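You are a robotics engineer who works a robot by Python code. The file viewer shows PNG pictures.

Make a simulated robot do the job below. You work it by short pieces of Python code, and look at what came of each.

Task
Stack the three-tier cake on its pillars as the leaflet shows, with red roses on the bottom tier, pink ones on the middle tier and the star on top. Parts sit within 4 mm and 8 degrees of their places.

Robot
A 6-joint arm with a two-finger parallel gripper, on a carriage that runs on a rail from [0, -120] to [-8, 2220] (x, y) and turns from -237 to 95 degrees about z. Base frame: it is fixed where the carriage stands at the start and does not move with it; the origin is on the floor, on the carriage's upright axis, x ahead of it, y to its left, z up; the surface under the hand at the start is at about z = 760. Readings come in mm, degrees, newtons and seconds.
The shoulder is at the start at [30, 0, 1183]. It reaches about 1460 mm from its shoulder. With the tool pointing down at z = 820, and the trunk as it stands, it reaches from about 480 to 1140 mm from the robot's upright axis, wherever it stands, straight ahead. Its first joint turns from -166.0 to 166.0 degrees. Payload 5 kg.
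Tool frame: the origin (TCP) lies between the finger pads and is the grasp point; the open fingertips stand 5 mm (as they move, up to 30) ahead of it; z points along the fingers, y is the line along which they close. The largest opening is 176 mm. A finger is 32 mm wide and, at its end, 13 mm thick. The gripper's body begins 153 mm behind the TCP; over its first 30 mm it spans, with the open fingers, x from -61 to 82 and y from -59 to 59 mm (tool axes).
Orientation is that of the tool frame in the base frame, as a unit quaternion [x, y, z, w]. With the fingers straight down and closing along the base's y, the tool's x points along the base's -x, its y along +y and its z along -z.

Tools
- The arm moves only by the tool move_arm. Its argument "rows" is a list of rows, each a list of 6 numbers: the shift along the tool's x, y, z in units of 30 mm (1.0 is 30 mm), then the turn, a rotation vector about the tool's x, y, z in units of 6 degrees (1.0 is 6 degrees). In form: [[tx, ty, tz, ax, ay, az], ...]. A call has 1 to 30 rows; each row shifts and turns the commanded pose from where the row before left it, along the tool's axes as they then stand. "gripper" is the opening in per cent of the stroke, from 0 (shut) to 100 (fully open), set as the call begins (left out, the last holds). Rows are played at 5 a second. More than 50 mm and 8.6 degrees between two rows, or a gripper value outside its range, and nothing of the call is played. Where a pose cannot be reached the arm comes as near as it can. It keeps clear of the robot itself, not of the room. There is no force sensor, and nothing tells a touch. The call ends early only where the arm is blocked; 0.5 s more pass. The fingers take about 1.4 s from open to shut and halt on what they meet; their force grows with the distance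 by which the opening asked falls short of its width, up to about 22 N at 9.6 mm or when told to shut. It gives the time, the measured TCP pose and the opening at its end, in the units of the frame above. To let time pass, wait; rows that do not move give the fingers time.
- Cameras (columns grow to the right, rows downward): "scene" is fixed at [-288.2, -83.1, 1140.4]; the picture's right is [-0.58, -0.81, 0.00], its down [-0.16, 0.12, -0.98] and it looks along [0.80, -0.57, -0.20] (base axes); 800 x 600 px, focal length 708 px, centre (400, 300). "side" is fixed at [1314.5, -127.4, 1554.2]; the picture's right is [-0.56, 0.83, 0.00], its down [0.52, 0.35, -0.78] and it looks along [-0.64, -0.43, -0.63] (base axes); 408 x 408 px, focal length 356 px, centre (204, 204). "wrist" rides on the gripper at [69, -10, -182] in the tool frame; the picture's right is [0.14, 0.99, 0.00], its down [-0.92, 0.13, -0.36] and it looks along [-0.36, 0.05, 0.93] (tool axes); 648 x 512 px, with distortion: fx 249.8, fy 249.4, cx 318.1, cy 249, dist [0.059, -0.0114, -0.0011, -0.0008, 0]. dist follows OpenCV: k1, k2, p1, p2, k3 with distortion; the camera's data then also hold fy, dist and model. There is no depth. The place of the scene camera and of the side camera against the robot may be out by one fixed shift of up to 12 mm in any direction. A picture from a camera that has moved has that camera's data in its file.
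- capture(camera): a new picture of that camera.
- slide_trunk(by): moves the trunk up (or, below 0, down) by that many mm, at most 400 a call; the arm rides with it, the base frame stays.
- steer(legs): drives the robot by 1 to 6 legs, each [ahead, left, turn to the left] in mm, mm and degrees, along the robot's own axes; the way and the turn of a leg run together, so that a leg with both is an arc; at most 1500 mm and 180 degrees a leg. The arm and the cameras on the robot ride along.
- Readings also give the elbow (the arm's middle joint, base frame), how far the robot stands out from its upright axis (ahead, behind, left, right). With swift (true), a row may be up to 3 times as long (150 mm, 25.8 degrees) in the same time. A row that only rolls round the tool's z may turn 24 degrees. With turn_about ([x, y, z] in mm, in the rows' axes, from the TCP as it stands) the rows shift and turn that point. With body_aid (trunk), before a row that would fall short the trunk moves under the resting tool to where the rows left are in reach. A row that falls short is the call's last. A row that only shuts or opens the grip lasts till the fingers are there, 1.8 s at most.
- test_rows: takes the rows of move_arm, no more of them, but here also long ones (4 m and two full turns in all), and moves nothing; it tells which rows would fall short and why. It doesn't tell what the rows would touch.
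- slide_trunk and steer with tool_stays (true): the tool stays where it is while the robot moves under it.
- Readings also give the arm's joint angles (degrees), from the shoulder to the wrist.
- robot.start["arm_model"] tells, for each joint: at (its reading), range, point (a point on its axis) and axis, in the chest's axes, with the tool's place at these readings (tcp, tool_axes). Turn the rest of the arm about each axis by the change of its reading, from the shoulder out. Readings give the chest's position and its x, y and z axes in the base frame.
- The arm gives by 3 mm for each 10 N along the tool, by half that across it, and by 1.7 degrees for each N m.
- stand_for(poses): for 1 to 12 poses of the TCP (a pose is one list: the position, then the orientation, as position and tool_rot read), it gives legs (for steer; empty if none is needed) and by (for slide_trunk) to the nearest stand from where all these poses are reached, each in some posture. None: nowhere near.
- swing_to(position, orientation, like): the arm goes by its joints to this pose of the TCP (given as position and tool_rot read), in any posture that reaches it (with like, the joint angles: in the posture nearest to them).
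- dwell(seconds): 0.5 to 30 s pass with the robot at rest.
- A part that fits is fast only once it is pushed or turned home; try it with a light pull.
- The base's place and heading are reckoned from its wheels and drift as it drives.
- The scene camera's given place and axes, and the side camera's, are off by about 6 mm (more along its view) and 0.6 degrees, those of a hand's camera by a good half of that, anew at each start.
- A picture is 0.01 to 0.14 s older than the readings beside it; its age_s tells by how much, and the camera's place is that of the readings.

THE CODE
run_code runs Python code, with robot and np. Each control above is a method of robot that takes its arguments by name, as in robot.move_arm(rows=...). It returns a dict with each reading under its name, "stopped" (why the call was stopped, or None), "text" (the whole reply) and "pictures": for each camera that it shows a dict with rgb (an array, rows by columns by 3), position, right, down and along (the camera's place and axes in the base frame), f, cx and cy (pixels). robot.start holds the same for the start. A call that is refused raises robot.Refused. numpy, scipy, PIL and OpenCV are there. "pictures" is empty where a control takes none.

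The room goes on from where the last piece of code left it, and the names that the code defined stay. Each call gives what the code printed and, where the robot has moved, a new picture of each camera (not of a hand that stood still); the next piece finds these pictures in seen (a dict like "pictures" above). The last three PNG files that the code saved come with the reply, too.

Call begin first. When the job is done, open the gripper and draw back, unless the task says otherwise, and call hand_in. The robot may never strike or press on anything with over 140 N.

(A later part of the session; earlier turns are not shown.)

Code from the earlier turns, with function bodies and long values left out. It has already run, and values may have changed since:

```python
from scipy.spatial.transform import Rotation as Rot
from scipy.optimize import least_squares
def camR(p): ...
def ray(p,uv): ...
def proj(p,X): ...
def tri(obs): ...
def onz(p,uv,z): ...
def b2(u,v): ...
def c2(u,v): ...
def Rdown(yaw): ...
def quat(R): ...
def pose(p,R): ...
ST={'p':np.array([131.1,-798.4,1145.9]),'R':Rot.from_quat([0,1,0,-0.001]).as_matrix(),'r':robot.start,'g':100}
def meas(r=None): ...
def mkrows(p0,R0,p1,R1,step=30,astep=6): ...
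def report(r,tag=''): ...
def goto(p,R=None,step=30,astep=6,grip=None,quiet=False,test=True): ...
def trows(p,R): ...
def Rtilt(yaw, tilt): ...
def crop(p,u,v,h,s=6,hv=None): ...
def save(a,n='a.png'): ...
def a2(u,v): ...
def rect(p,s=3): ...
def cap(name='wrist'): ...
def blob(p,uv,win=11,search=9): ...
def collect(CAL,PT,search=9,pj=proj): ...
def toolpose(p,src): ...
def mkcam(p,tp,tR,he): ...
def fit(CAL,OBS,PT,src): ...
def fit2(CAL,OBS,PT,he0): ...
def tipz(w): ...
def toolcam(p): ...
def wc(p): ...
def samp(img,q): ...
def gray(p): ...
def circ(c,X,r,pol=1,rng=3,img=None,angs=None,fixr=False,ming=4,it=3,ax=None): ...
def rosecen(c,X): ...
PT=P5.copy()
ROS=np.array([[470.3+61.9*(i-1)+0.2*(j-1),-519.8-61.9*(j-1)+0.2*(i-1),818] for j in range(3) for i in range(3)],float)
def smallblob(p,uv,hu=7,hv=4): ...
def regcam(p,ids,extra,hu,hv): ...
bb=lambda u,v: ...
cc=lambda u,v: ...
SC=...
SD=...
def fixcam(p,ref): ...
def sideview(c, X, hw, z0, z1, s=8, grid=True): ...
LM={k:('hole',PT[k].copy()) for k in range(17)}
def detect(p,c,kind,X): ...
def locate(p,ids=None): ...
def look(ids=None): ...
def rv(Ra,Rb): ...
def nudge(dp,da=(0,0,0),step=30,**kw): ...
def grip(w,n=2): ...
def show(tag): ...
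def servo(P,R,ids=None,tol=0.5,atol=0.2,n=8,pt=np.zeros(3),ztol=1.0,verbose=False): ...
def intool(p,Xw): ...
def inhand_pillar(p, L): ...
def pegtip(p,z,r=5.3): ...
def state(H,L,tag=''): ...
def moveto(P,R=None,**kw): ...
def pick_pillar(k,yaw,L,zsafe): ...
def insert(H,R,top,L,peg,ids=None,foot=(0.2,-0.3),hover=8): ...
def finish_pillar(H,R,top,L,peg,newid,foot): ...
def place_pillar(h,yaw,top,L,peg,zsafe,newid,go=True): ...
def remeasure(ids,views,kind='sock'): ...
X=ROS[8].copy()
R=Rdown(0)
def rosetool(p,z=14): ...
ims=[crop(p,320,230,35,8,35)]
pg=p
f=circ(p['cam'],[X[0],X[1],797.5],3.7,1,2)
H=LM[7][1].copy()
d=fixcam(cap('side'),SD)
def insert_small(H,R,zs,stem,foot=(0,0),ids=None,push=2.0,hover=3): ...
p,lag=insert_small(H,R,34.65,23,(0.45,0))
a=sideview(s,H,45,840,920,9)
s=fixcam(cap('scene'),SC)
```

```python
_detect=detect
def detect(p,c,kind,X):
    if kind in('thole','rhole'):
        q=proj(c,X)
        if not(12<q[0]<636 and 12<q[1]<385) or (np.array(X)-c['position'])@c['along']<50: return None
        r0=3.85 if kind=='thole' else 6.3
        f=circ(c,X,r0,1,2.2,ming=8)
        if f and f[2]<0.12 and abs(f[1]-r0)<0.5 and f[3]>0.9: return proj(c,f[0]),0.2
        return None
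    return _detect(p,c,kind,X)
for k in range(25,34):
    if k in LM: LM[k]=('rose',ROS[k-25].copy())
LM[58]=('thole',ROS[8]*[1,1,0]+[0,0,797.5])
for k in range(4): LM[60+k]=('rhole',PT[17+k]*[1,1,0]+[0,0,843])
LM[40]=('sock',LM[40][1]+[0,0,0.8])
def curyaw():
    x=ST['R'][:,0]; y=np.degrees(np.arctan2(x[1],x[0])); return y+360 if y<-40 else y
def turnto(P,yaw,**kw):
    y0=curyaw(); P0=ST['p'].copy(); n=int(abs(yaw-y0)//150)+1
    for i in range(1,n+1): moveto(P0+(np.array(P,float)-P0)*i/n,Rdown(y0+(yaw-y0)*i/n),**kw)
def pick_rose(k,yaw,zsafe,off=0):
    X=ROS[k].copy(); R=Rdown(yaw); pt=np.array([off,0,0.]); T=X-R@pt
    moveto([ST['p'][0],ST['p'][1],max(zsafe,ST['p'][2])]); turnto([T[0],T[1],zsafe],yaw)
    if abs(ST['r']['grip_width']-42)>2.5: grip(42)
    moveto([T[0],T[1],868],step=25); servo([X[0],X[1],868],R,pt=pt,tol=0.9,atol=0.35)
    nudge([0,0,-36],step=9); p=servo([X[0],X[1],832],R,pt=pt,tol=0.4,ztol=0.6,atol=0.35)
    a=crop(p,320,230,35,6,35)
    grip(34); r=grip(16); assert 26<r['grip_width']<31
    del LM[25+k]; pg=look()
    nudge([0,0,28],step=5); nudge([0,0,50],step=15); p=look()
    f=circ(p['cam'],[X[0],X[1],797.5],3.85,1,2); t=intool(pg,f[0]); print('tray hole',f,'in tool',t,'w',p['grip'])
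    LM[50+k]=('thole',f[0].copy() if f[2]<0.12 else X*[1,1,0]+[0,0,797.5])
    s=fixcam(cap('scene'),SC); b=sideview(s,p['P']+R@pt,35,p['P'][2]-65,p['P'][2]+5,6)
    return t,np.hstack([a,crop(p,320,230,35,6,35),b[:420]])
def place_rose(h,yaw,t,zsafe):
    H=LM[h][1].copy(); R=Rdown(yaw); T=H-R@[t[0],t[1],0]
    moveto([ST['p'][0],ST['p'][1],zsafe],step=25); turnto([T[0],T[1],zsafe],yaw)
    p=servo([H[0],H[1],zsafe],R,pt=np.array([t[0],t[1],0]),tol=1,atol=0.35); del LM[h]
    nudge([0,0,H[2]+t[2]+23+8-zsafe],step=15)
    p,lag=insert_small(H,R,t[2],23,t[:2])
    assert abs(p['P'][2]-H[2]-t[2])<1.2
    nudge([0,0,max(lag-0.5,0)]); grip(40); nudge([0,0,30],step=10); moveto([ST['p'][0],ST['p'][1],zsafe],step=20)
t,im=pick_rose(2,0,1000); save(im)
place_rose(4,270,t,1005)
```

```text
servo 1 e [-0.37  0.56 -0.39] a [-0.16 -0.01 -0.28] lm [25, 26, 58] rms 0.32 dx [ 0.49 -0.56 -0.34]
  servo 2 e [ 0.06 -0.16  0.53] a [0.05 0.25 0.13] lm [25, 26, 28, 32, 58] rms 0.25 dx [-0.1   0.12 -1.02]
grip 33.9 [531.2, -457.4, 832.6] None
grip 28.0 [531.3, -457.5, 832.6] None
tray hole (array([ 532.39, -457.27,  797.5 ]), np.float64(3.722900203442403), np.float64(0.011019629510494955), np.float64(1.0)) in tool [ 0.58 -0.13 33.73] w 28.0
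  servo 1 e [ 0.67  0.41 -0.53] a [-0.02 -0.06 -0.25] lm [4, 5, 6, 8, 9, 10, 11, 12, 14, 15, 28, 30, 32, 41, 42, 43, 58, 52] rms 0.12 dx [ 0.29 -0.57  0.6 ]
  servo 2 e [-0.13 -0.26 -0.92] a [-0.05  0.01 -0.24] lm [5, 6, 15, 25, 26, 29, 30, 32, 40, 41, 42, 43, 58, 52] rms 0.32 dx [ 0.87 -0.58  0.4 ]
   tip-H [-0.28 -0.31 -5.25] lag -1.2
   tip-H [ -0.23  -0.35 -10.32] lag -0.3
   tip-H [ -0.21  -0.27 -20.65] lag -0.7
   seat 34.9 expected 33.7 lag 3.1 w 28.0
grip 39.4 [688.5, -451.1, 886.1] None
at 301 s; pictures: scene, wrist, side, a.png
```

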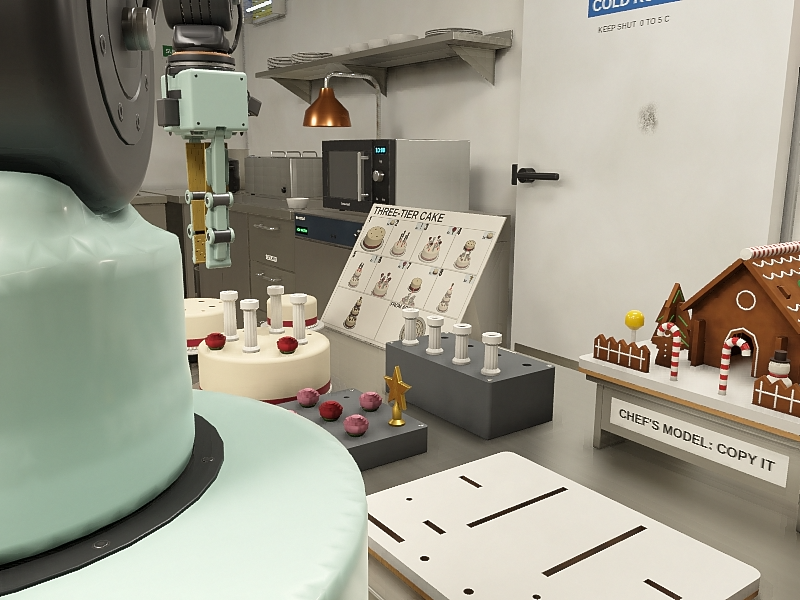

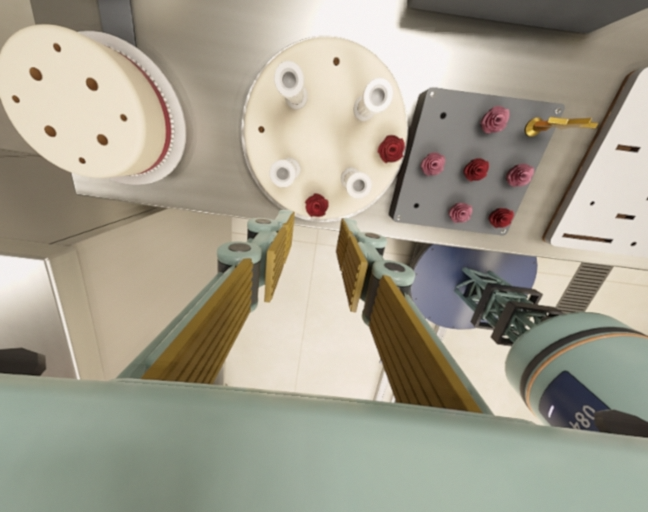

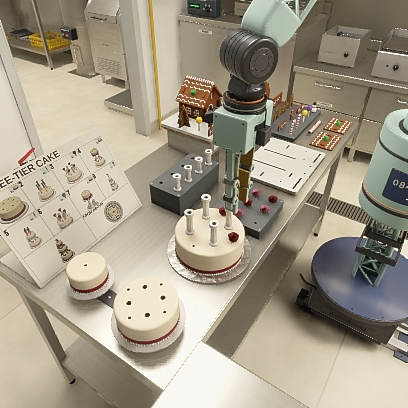

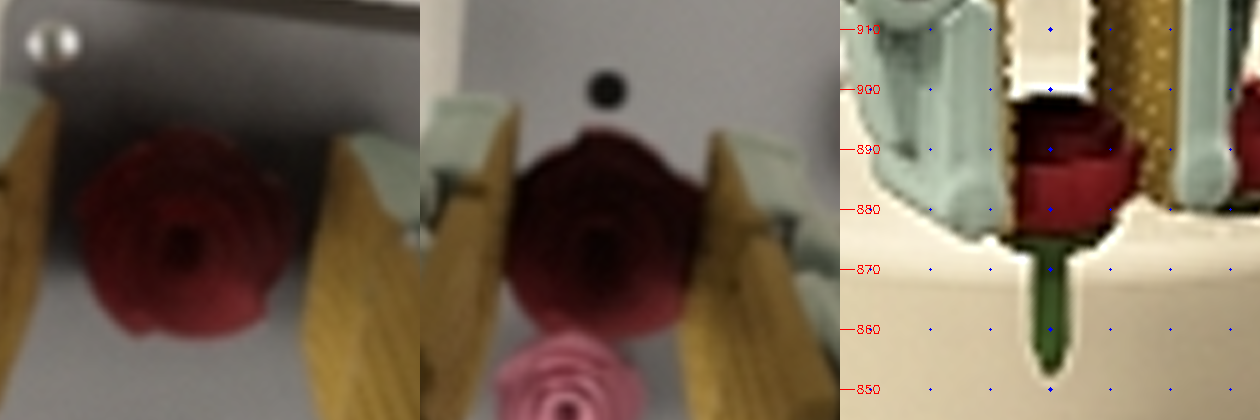

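```python
t,im=pick_rose(4,0,1000); t[2]=(t[2]+34.6)/2+0.2
place_rose(5,180,t,1005)
t,im2=pick_rose(0,0,1000); t[2]=(t[2]+34.6)/2+0.2; save(np.vstack([im,im2]))
place_rose(6,90,t,1005)
```

```text
grip 41.5 [469.1, -520.6, 1005.6] None
  servo 1 e [-0.69 -0.31 -0.14] a [ 0.27  0.04 -0.1 ] lm [21, 22, 28, 29, 30, 58, 60, 61, 52] rms 0.26 dx [ 0.03  0.29 -0.11]
  servo 2 e [-0.15 -0.32 -0.39] a [ 0.2   0.09 -0.12] lm [26, 28, 58, 60, 52] rms 0.25 dx [0.92 0.62 0.19]
grip 33.5 [469.2, -519.7, 832.2] None
grip 27.7 [469.2, -519.6, 832.2] None
tray hole (array([ 470.6 , -519.57,  797.5 ]), np.float64(3.675493740868137), np.float64(0.007674080460752908), np.float64(1.0)) in tool [ 0.25 -0.4  34.84] w 27.7
  servo 1 e [-0.15 -0.84 -0.47] a [-0.28 -0.06  0.15] lm [5, 6, 8, 9, 10, 11, 12, 13, 14, 15, 16, 40, 41, 42, 43] rms 0.16 dx [ 0.89 -0.41  0.28]
  servo 1 e [-0.14 -0.32 -0.85] a [-0.27 -0.02  0.16] lm [6, 8, 11, 14, 15, 40, 41, 42, 43] rms 0.23 dx [ 0.47 -0.12  0.08]
   tip-H [ 0.19  0.4  -4.06] lag -0.1
   tip-H [ 0.17  0.2  -9.09] lag 0.9
   tip-H [ -0.54  -0.32 -20.05] lag -0.0
   seat 35.2 expected 34.9 lag 2.3 w 27.7
grip 39.7 [765.5, -529.8, 886.2] None
  servo 1 e [-0.57 -0.65 -0.66] a [0.21 0.07 0.19] lm [32, 58, 52, 54] rms 0.22 dx [-0.06  0.34  0.21]
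  servo 8 e [ 0.94 -0.05 -0.63] a [0.11 0.2  0.15] lm [26, 32, 58, 52, 54] rms 0.24 dx [0.44 0.93 0.7 ]
grip 33.6 [405.7, -458.9, 831.2] None
grip 28.1 [405.7, -458.9, 831.1] None
tray hole (array([ 408.5, -457.7,  797.5]), np.float64(3.701132949410303), np.float64(0.004206908536698695), np.float64(1.0)) in tool [ 1.01 -0.46 34.22] w 28.1
  servo 1 e [ 0.38  0.03 -0.25] a [ 0.1   0.26 -0.34] lm [6, 8, 9, 10, 11, 12, 13, 14, 15, 16, 21, 22, 23, 26, 28, 30, 40, 41, 42, 43, 58, 60, 61, 62, 52, 54, 50] rms 0.16 dx [0.3  0.33 0.02]
  servo 1 e [0.24 0.28 0.08] a [0.11 0.32 0.17] lm [11, 14, 15, 16, 22, 23, 28, 30, 32, 40, 42, 43, 58, 61, 52, 54] rms 0.25 dx [ 0.26  0.68 -0.19]
   tip-H [ 0.28 -0.52 -3.79] lag 0.2
   tip-H [ -0.1   -0.24 -10.14] lag -0.1
   tip-H [ -0.11  -0.18 -19.19] lag 0.8
   seat 34.3 expected 34.6 lag 1.7 w 28.1
grip 39.8 [686.4, -607.6, 887.3] None
at 371 s; pictures: scene, wrist, side, a.png
```

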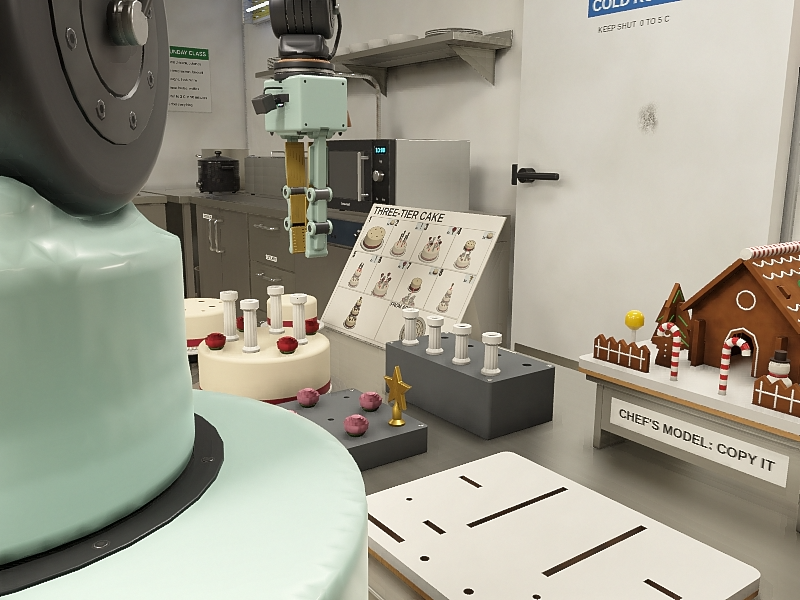

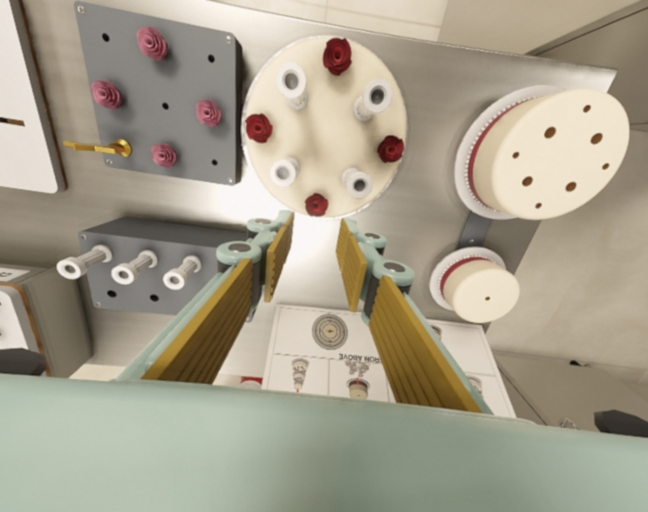

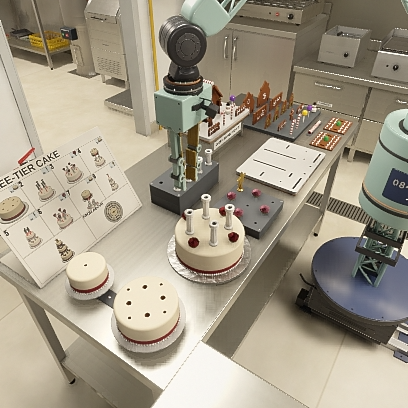

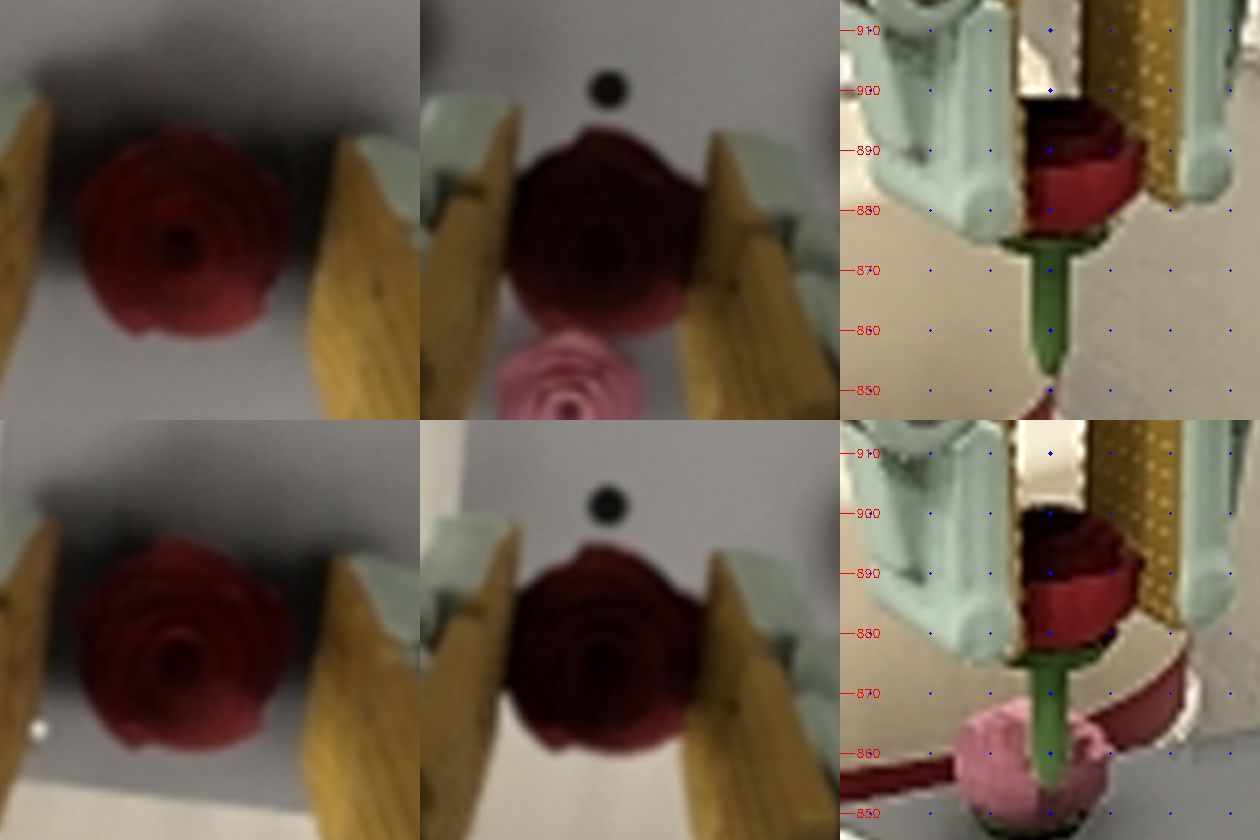

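```python
trust=list(range(8,17))+[21,22,23,24]
V=[]
for P,yaw in (([720,-600,1010],90),([650,-620,1010],90),([760,-560,1010],130),([640,-560,1060],180),([700,-500,1010],230),([700,-470,1030],270),([560,-600,1030],270)):
    turnto(P,yaw); V.append(look(trust)); print(V[-1]['info'])
remeasure([40,41,42,43],V); remeasure([50,52,54,58],V,'thole'); remeasure([60,61,62,63],V,'rhole')
S=np.array([LM[k][1] for k in (43,42,41,40)]); print(S.mean(0), S-S.mean(0))
turnto([850,-560,1030],180,grip=100)
print(trows([973,-516,930],Rdown(180)),trows([973,-516,830],Rdown(180)))
moveto([973,-516,940]); p=look(); print(p['info'])
```

```text
lm [8, 9, 10, 11, 12, 13, 14, 15, 16, 21, 22, 23, 24] rms 0.09 dx [0.04 0.78 0.13]
lm [8, 9, 10, 11, 12, 14, 15, 16, 21, 22, 23] rms 0.04 dx [-0.34  0.54  0.3 ]
lm [8, 9, 10, 12, 13, 16, 23, 24] rms 0.12 dx [-0.01  0.21  0.22]
lm [8, 9, 10, 11, 23, 24] rms 0.12 dx [-0.42 -0.25  0.59]
lm [8, 9, 10, 11, 13, 14, 15, 16] rms 0.05 dx [ 0.46  0.11 -0.01]
lm [8, 9, 10, 11, 12, 13, 14, 15] rms 0.04 dx [0.55 0.54 0.05]
lm [8, 11, 12, 15, 21, 22] rms 0.07 dx [-0.09  0.29 -0.03]
40 7 [ 648.09 -567.82  925.32] shift [-0.34  0.49 -1.64] res 0.2
41 7 [ 728.02 -568.69  925.46] shift [ 0.22 -0.19 -2.03] res 0.1
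42 6 [ 727.54 -489.82  925.8 ] shift [ 0.24  0.24 -1.04] res 0.2
43 6 [ 648.99 -489.2   924.89] shift [-0.4   0.37 -2.08] res 0.3
50 4 [ 406.77 -457.43  794.86] shift [-1.72  0.27 -2.64] res 0.2
52 5 [ 531.45 -457.07  795.05] shift [-0.94  0.2  -2.45] res 0.2
54 5 [ 469.4  -519.64  794.98] shift [-1.2  -0.06 -2.52] res 0.3
58 7 [ 532.12 -581.58  795.93] shift [-0.28 -0.08 -1.57] res 0.3
60 3 [ 391.92 -798.28  842.66] shift [-0.61 -0.37 -0.34] res 0.1
61 3 [ 453.93 -798.09  842.57] shift [-0.36 -0.49 -0.43] res 0.1
62 4 [ 516.08 -797.74  842.9 ] shift [-0.01 -0.21 -0.1 ] res 0.3
63 3 [ 578.11 -797.48  843.16] shift [ 0.14 -0.26  0.16] res 0.1
[ 688.16 -528.88  925.37] [[-39.17  39.68  -0.48]
 [ 39.38  39.07   0.43]
 [ 39.86 -39.8    0.09]
 [-40.07 -38.94  -0.05]]
every row is in reach every row is in reach
lm [8, 9, 10, 11, 12, 13, 14, 15, 16] rms 0.08 dx [1.   0.15 0.04]
at 387 s; pictures: scene, wrist, side
```

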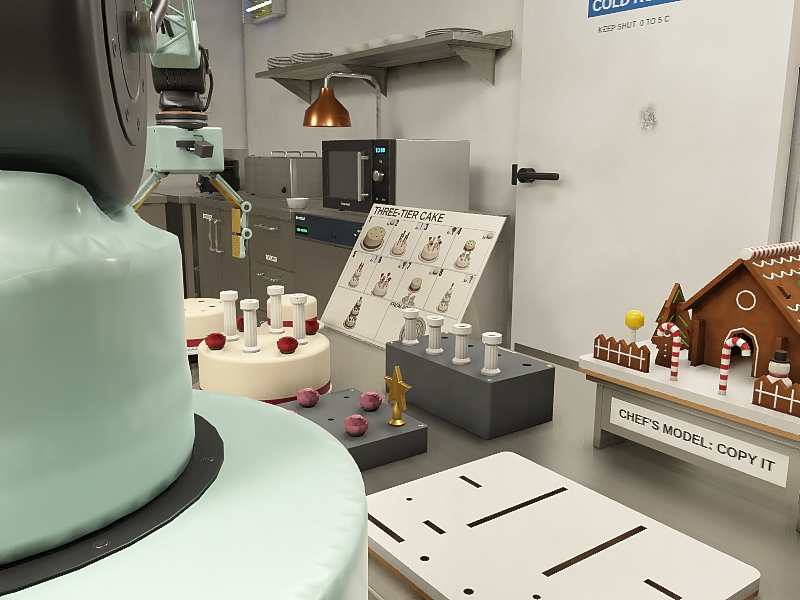

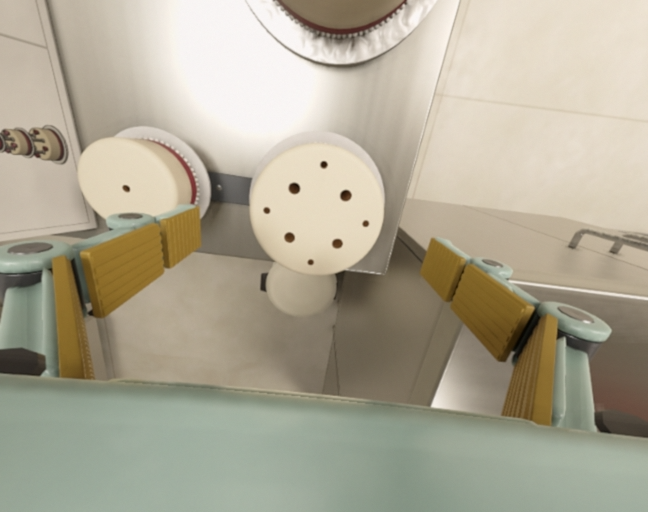

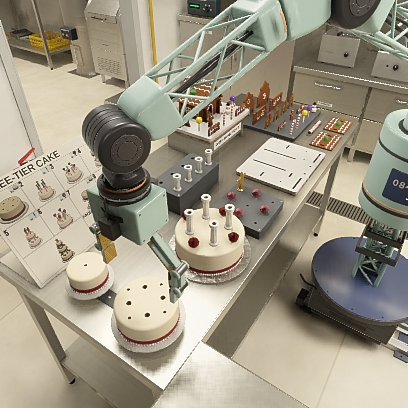

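```python
for k in (0,2,4,8): LM[50+k]=('thole',ROS[k]*[1,1,0]+[0.15,0.2,797.3])
for k in (40,41,42,43): LM[k]=('sock',LM[k][1]*[1,1,0]+[0,0,926.0])
MC=PT[8:16].mean(0); MH=PT[8:16]-MC; print(MC); print(MH)
R=Rdown(180)
p=servo([MC[0],MC[1],900],R,tol=1,atol=0.3)
nudge([0,0,-70],step=10); p=servo([MC[0],MC[1],830],R,tol=0.4,atol=0.15,n=12)
print(ST['r']['joint angles'],ST['r']['chest position'])
d=fixcam(cap('side'),SD); save(crop(d,140,290,70,6,80))
```

```text
[ 974.29 -515.99  859.96]
[[-27.49  27.52  -0.17]
 [ 27.5   27.64  -0.05]
 [ 27.55 -27.47   0.11]
 [-27.45 -27.67  -0.02]
 [ -0.07  55.02  -0.11]
 [ 54.86   0.16   0.12]
 [  0.15 -55.01   0.06]
 [-55.05  -0.19   0.06]]
  servo 3 e [-0.46  0.43 -0.56] a [ 0.15 -0.24 -0.02] lm [8, 9, 10, 11, 12, 13, 14, 15, 16] rms 0.10 dx [ 0.64 -0.12  0.5 ]
  servo 12 e [-0.46 -0.06 -0.3 ] a [-0.14 -0.07 -0.17] lm [8, 10, 11, 12, 14, 15] rms 0.10 dx [ 0.14  0.03 -0.42]
[23.7, 67.4, 0.0, 56.8, 0.1, 55.8, -23.9] [-0.1, -102.0, 1182.7]
at 397 s; pictures: scene, wrist, side, a.png
```

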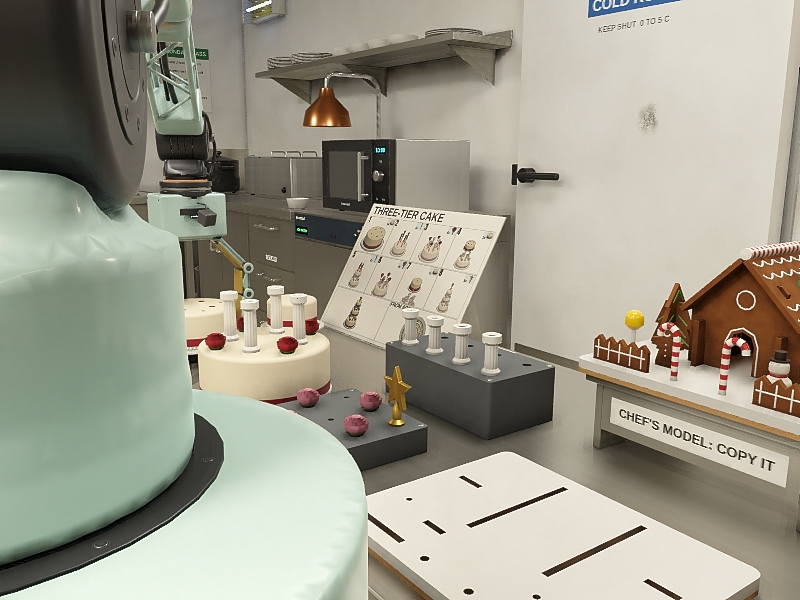

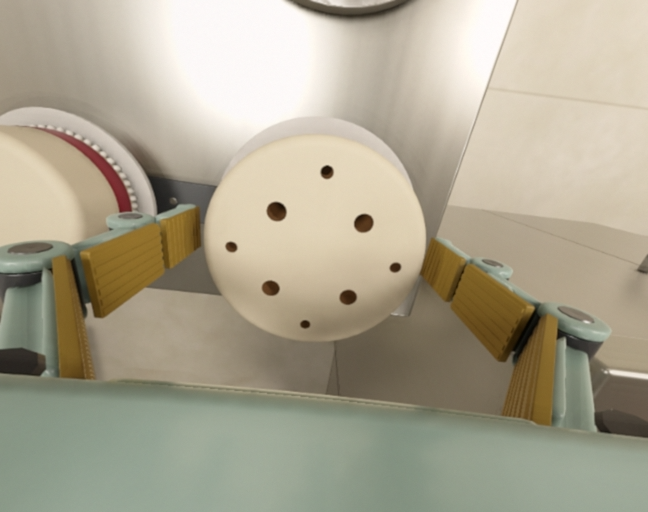

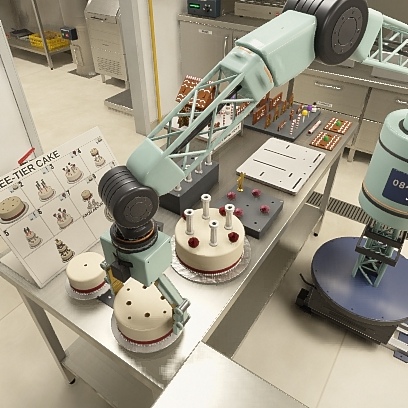

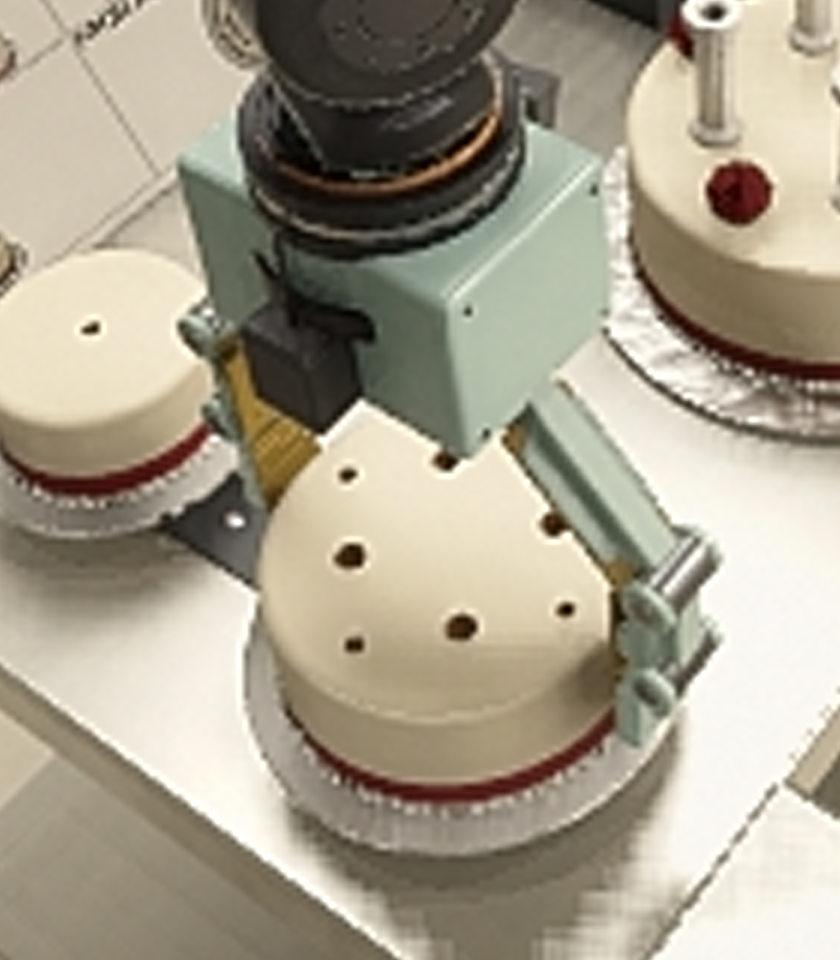

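```python
def tierpose(p,x0):
    # pose of the middle tier's top in the tool frame, from its eight holes
    c=toolcam(p); Rb=R.T
    f=lambda x: x[:3]+MH@(Rot.from_rotvec(np.radians(x[3:])).as_matrix()@Rb).T
    q=proj(c,f(x0)); ob=[(k,blob(p,q[k],win=14,search=6)) for k in range(8)]; ob=[(k,d[0]) for k,d in ob if d is not None]
    ks=[k for k,_ in ob]; U=np.array([u for _,u in ob])
    s=least_squares(lambda x:(proj(c,f(x))[ks]-U).ravel(),x0); return s.x,len(ks),np.sqrt(np.mean(s.fun**2))
x0=np.array([0,0,-30,0,0,0.]); print('before',tierpose(p,x0))
grip(156); r=grip(138)
for k in range(8,16): LM.pop(k)
p=cap(); print('gripped',tierpose(p,x0),np.array(r['position'])-ST['p'])
for dz in (3,4,8,15):
    r=nudge([0,0,dz],step=3); p=cap(); print(dz,tierpose(p,x0),'lag',toolpose(p,'avg')[0]-ST['p'],p['grip'])
```

```text
before (array([  0.48,   0.02, -29.61,   0.12,  -0.35,   0.16]), 6, np.float64(0.09423428923756894))
grip 156.1 [973.7, -516.5, 831.1] None
grip 150.0 [973.7, -516.5, 831.2] None
gripped (array([  0.4 ,   0.16, -29.22,   0.47,  -0.13,   0.18]), 5, np.float64(0.0996374973682412)) [-0.3  -0.63  6.01]
3 (array([  0.41,   0.19, -29.16,   0.48,   0.06,   0.14]), 4, np.float64(0.1066528245309979)) lag [ 0.58 -0.07  2.84] 150.0
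4 (array([  0.42,   0.17, -29.2 ,   0.45,  -0.18,   0.18]), 5, np.float64(0.10013588092403534)) lag [0.43 0.31 0.88] 150.0
8 (array([  0.41,   0.17, -29.18,   0.48,  -0.18,   0.18]), 5, np.float64(0.10244570507036989)) lag [1.44 0.99 5.21] 150.0
15 (array([  0.42,   0.17, -29.17,   0.52,  -0.16,   0.18]), 5, np.float64(0.10063005521770403)) lag [-0.26  1.3   5.03] 150.0
at 403 s; pictures: scene, wrist, side
```

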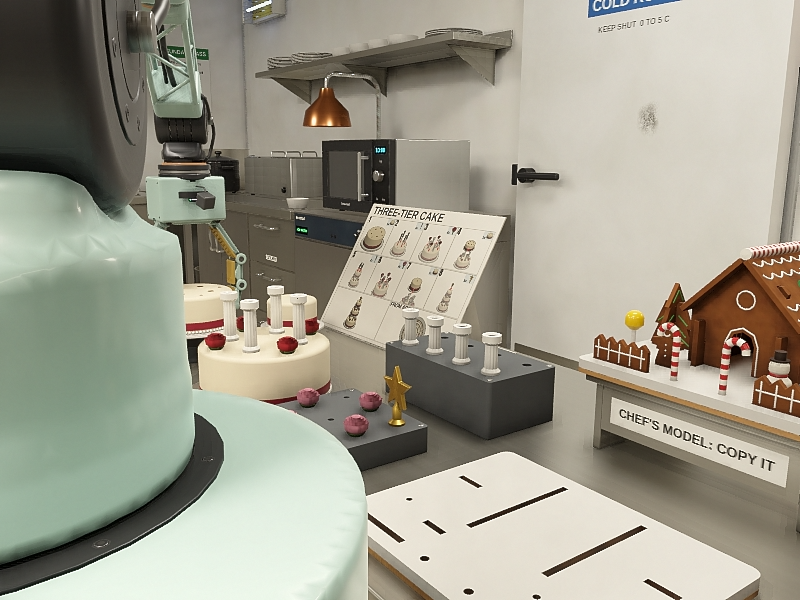

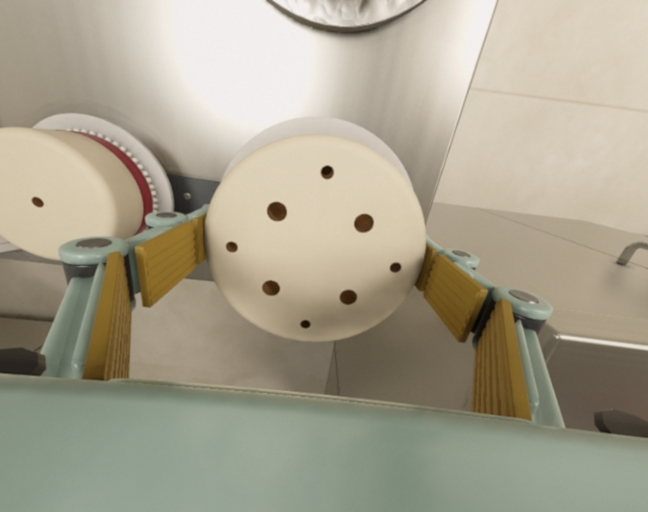

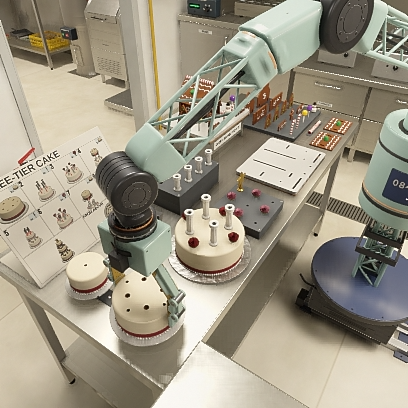

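```python
nudge([0,0,140],step=12)
print(trows([760,-560,1190],ST['R']))
moveto([760,-560,1190],step=15); p=look(); print(p['P'],rv(p['Q'],R),p['info'],tierpose(p,x0), p['P']-ST['p'],ST['r']['chest position'])
s=fixcam(cap('scene'),SC); im=sideview(s,p['P'],110,1120,1240,7)
save(im)
```

```text
every row is in reach
[ 761.   -559.18 1196.81] [ 0.1  -0.13  0.12] lm [24, 43, 58, 63, 52, 54] rms 0.16 dx [0.58 0.19 0.98] (array([  0.43,   0.15, -29.18,   0.22,  -0.15,   0.18]), 4, np.float64(0.08877069161957288)) [1.   0.82 6.81] [0.7, -101.2, 1183.0]
at 410 s; pictures: scene, wrist, side, a.png
```

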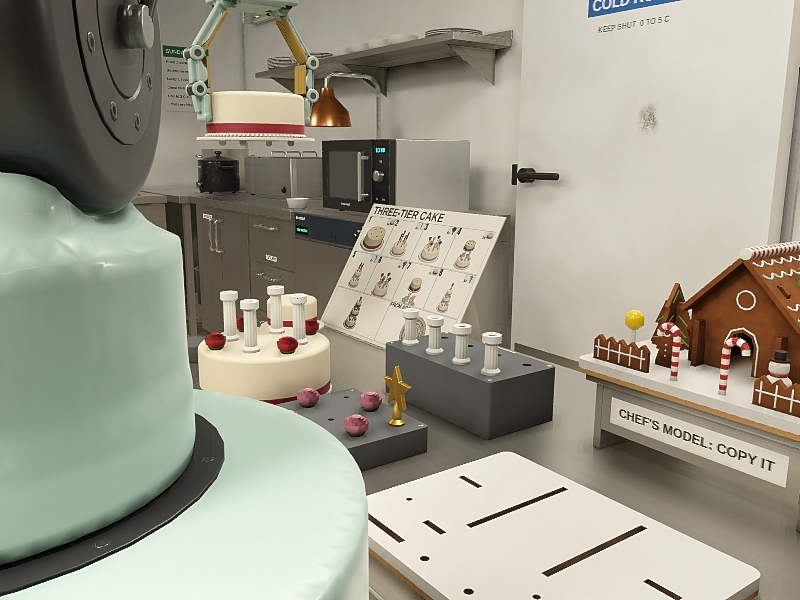

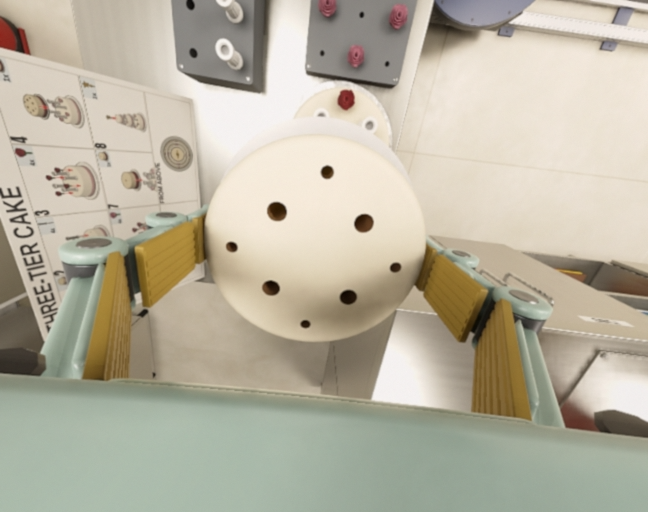

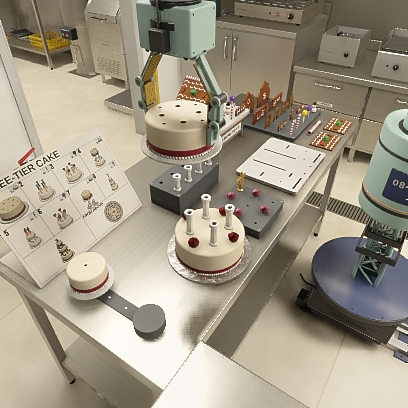

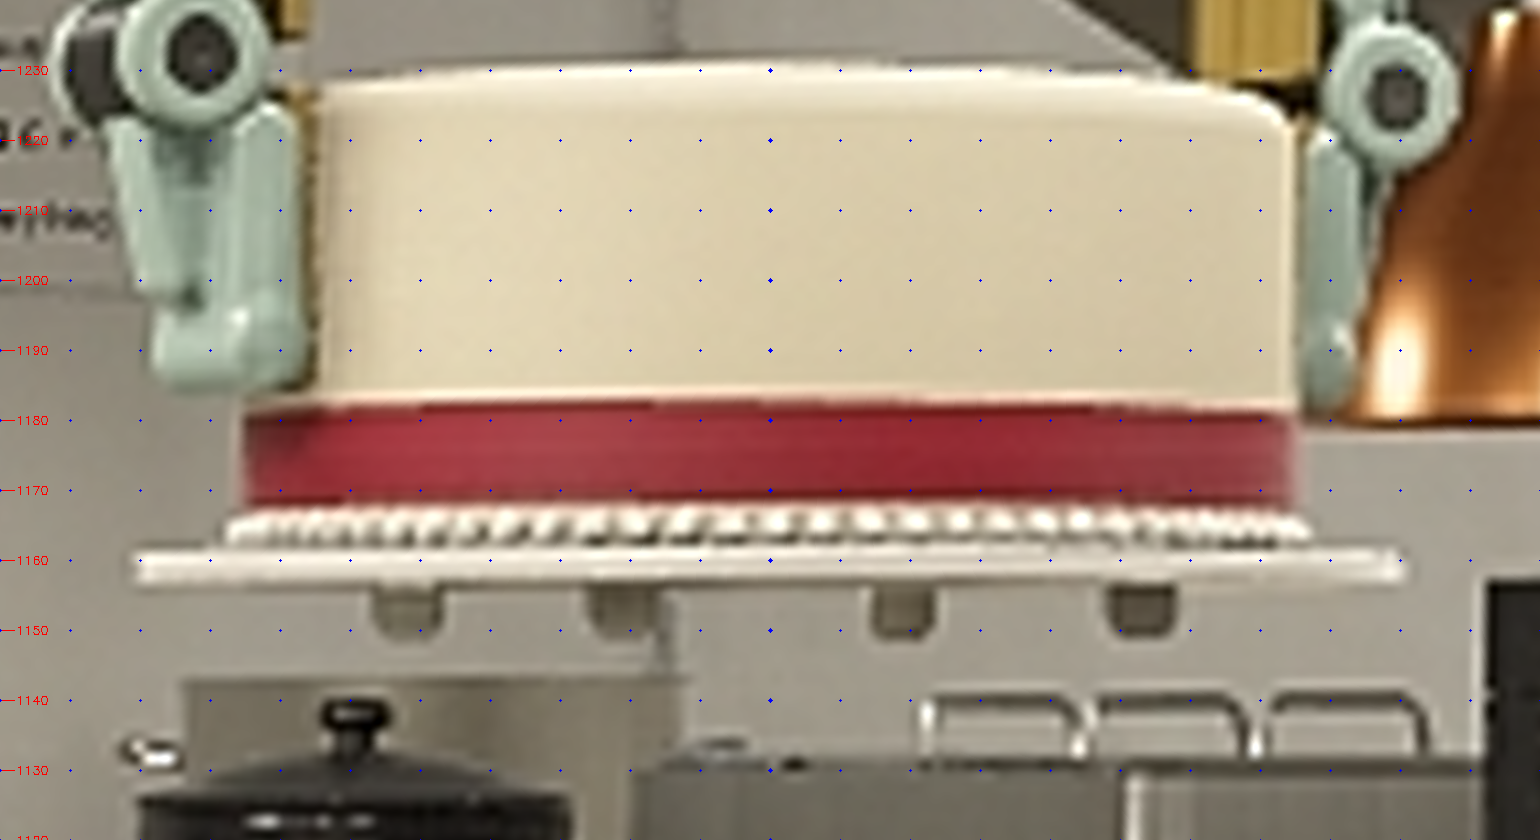

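```python
BC=np.array([688.18,-528.86,928.0]); Rm=Rdown(179.85); ptm=np.array([0.25,0,39.8])
moveto([688,-529.5,1120],step=15); p=servo(BC+[0,0,150],Rm,pt=ptm,tol=0.8)
nudge([0,0,-125],step=12); p=servo(BC+[0,0,25],Rm,pt=ptm,tol=0.8)
nudge([0,0,-13],step=5); p=servo(BC+[0,0,12],Rm,pt=ptm,tol=0.4,atol=0.15)
print(tierpose(p,x0))
s=fixcam(cap('scene'),SC); save(sideview(s,BC,110,860,1010,7))
```

```text
servo 2 e [0.45 0.39 0.52] a [-0.12 -0.05  0.21] lm [23, 24, 26, 32, 58, 62, 63, 52, 54] rms 0.13 dx [ 0.15 -0.3   0.53]
  servo 6 e [-0.1  -0.33 -0.92] a [-0.08 -0.13  0.11] lm [16, 24, 30, 58, 63, 52] rms 0.26 dx [0.27 0.33 0.72]
  servo 1 e [ 0.17 -0.01  0.38] a [-0.1  -0.14  0.12] lm [16, 24, 58, 63, 52] rms 0.23 dx [-0.21  0.61  0.55]
(array([  0.41,   0.16, -29.11,   0.21,   0.  ,   0.17]), 4, np.float64(0.08645885291209318))
at 420 s; pictures: scene, wrist, side, a.png
```

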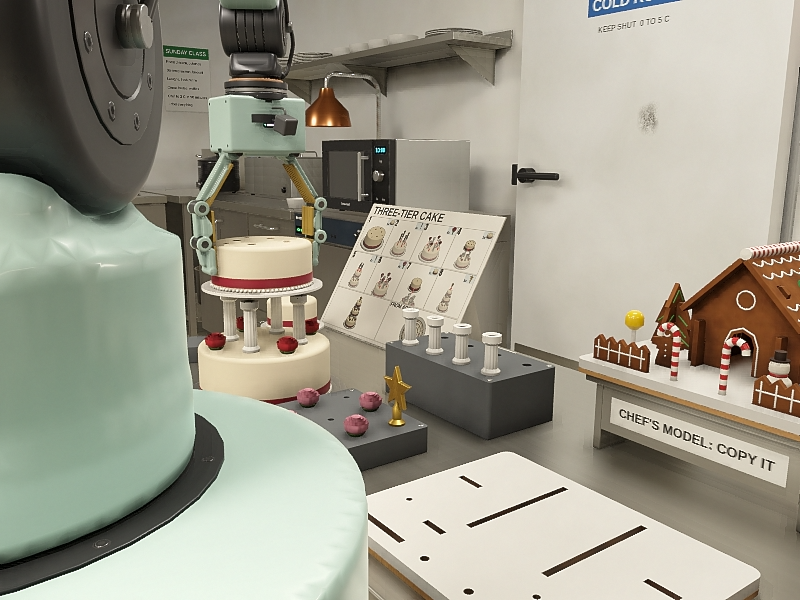

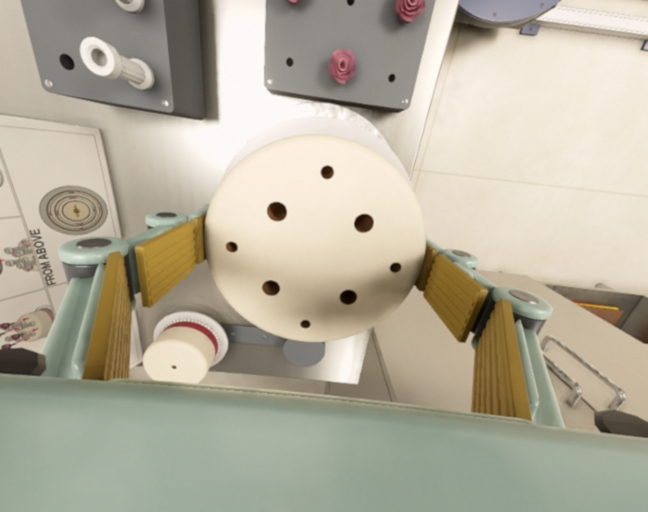

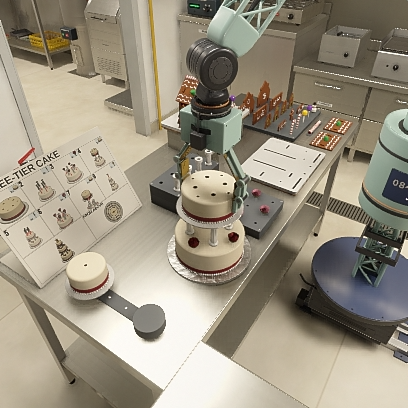

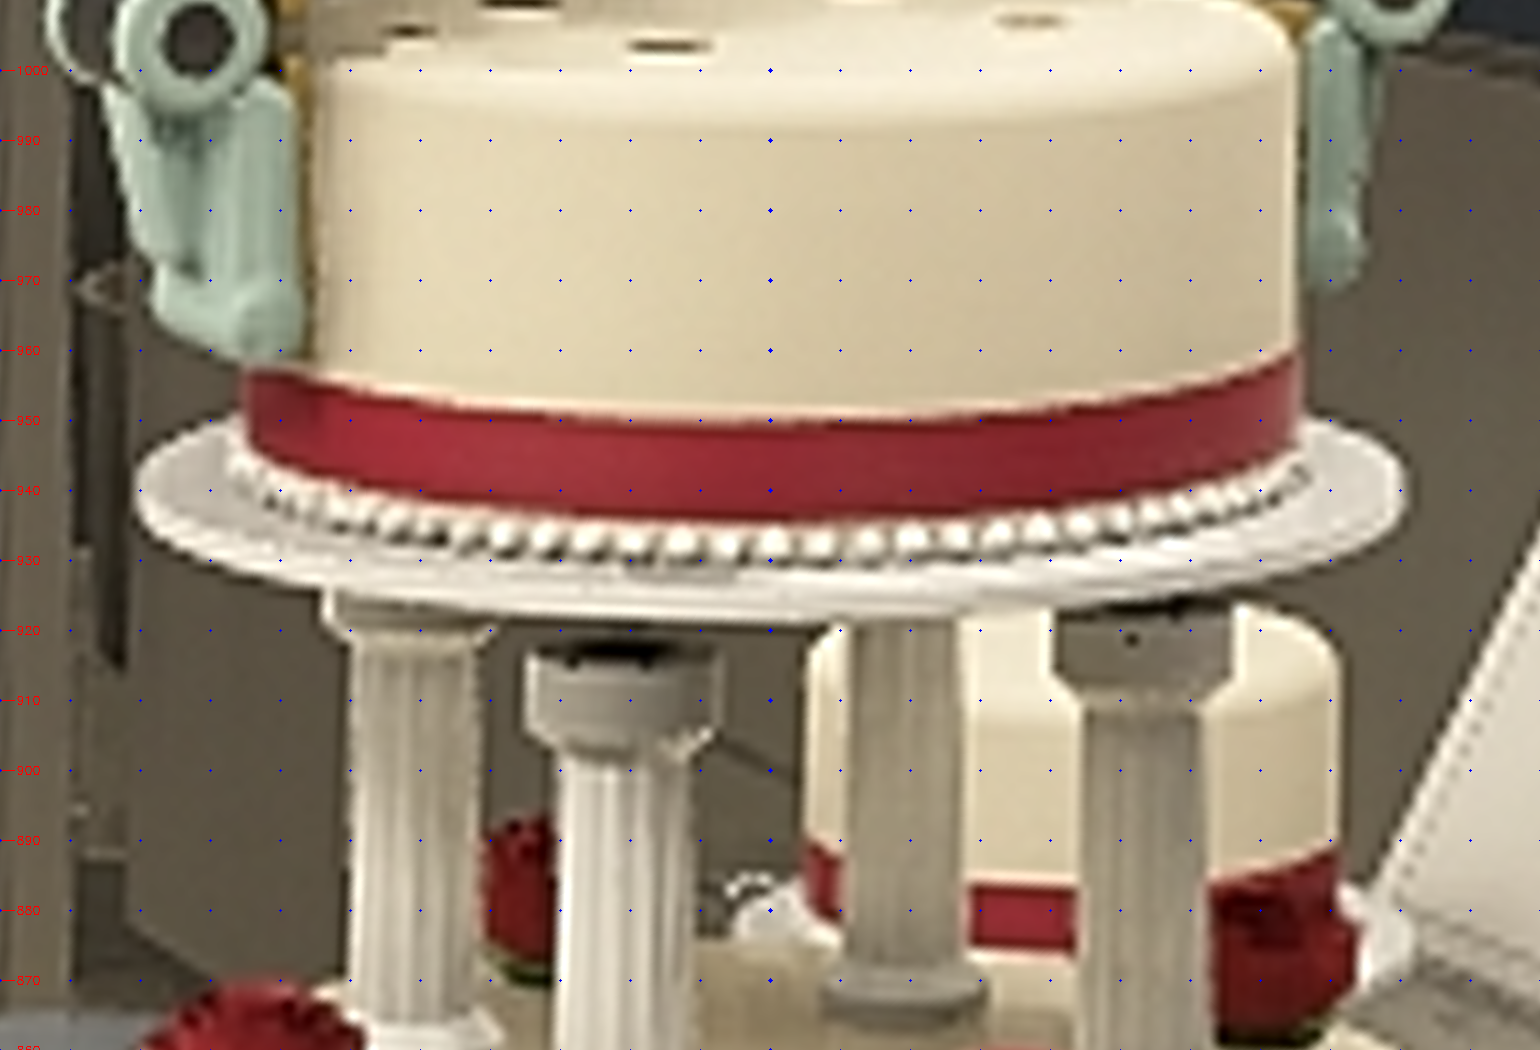

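```python
lag0=(p['P']-ST['p'])[2]
for dz in (3,3,3,2,2,2,2):
    nudge([0,0,-dz],step=2); p=look(); lag=(p['P']-ST['p'])[2]-lag0
    print(p['P']+p['Q']@ptm-BC,'lag %.1f'%lag,rv(p['Q'],Rm),tierpose(p,x0)[0])
    if lag>3: break
s=fixcam(cap('scene'),SC); save(sideview(s,BC,110,860,1010,7))
```

```text
[-0.24 -0.44  8.97] lag 0.3 [ 0.1   0.14 -0.1 ] [  0.41   0.17 -29.11   0.18   0.     0.17]
[-0.97 -1.13  6.02] lag 0.4 [ 0.1   0.14 -0.11] [  0.41   0.16 -29.12   0.19  -0.02   0.17]
[-1.25 -0.68  2.88] lag 0.3 [ 0.05  0.07 -0.1 ] [  0.4    0.17 -29.12   0.21  -0.01   0.17]
[-0.69 -0.4   1.68] lag 1.1 [ 0.06  0.17 -0.11] [  0.41   0.17 -29.12   0.21  -0.01   0.17]
[-1.11 -0.16  0.38] lag 1.8 [-0.02  0.06 -0.11] [  0.49   0.16 -29.15   0.23  -0.08   0.18]
[-0.97 -0.48  0.44] lag 3.8 [ 0.04  0.11 -0.08] [  0.49   0.16 -29.15   0.26  -0.07   0.18]
at 425 s; pictures: scene, wrist, side, a.png
```

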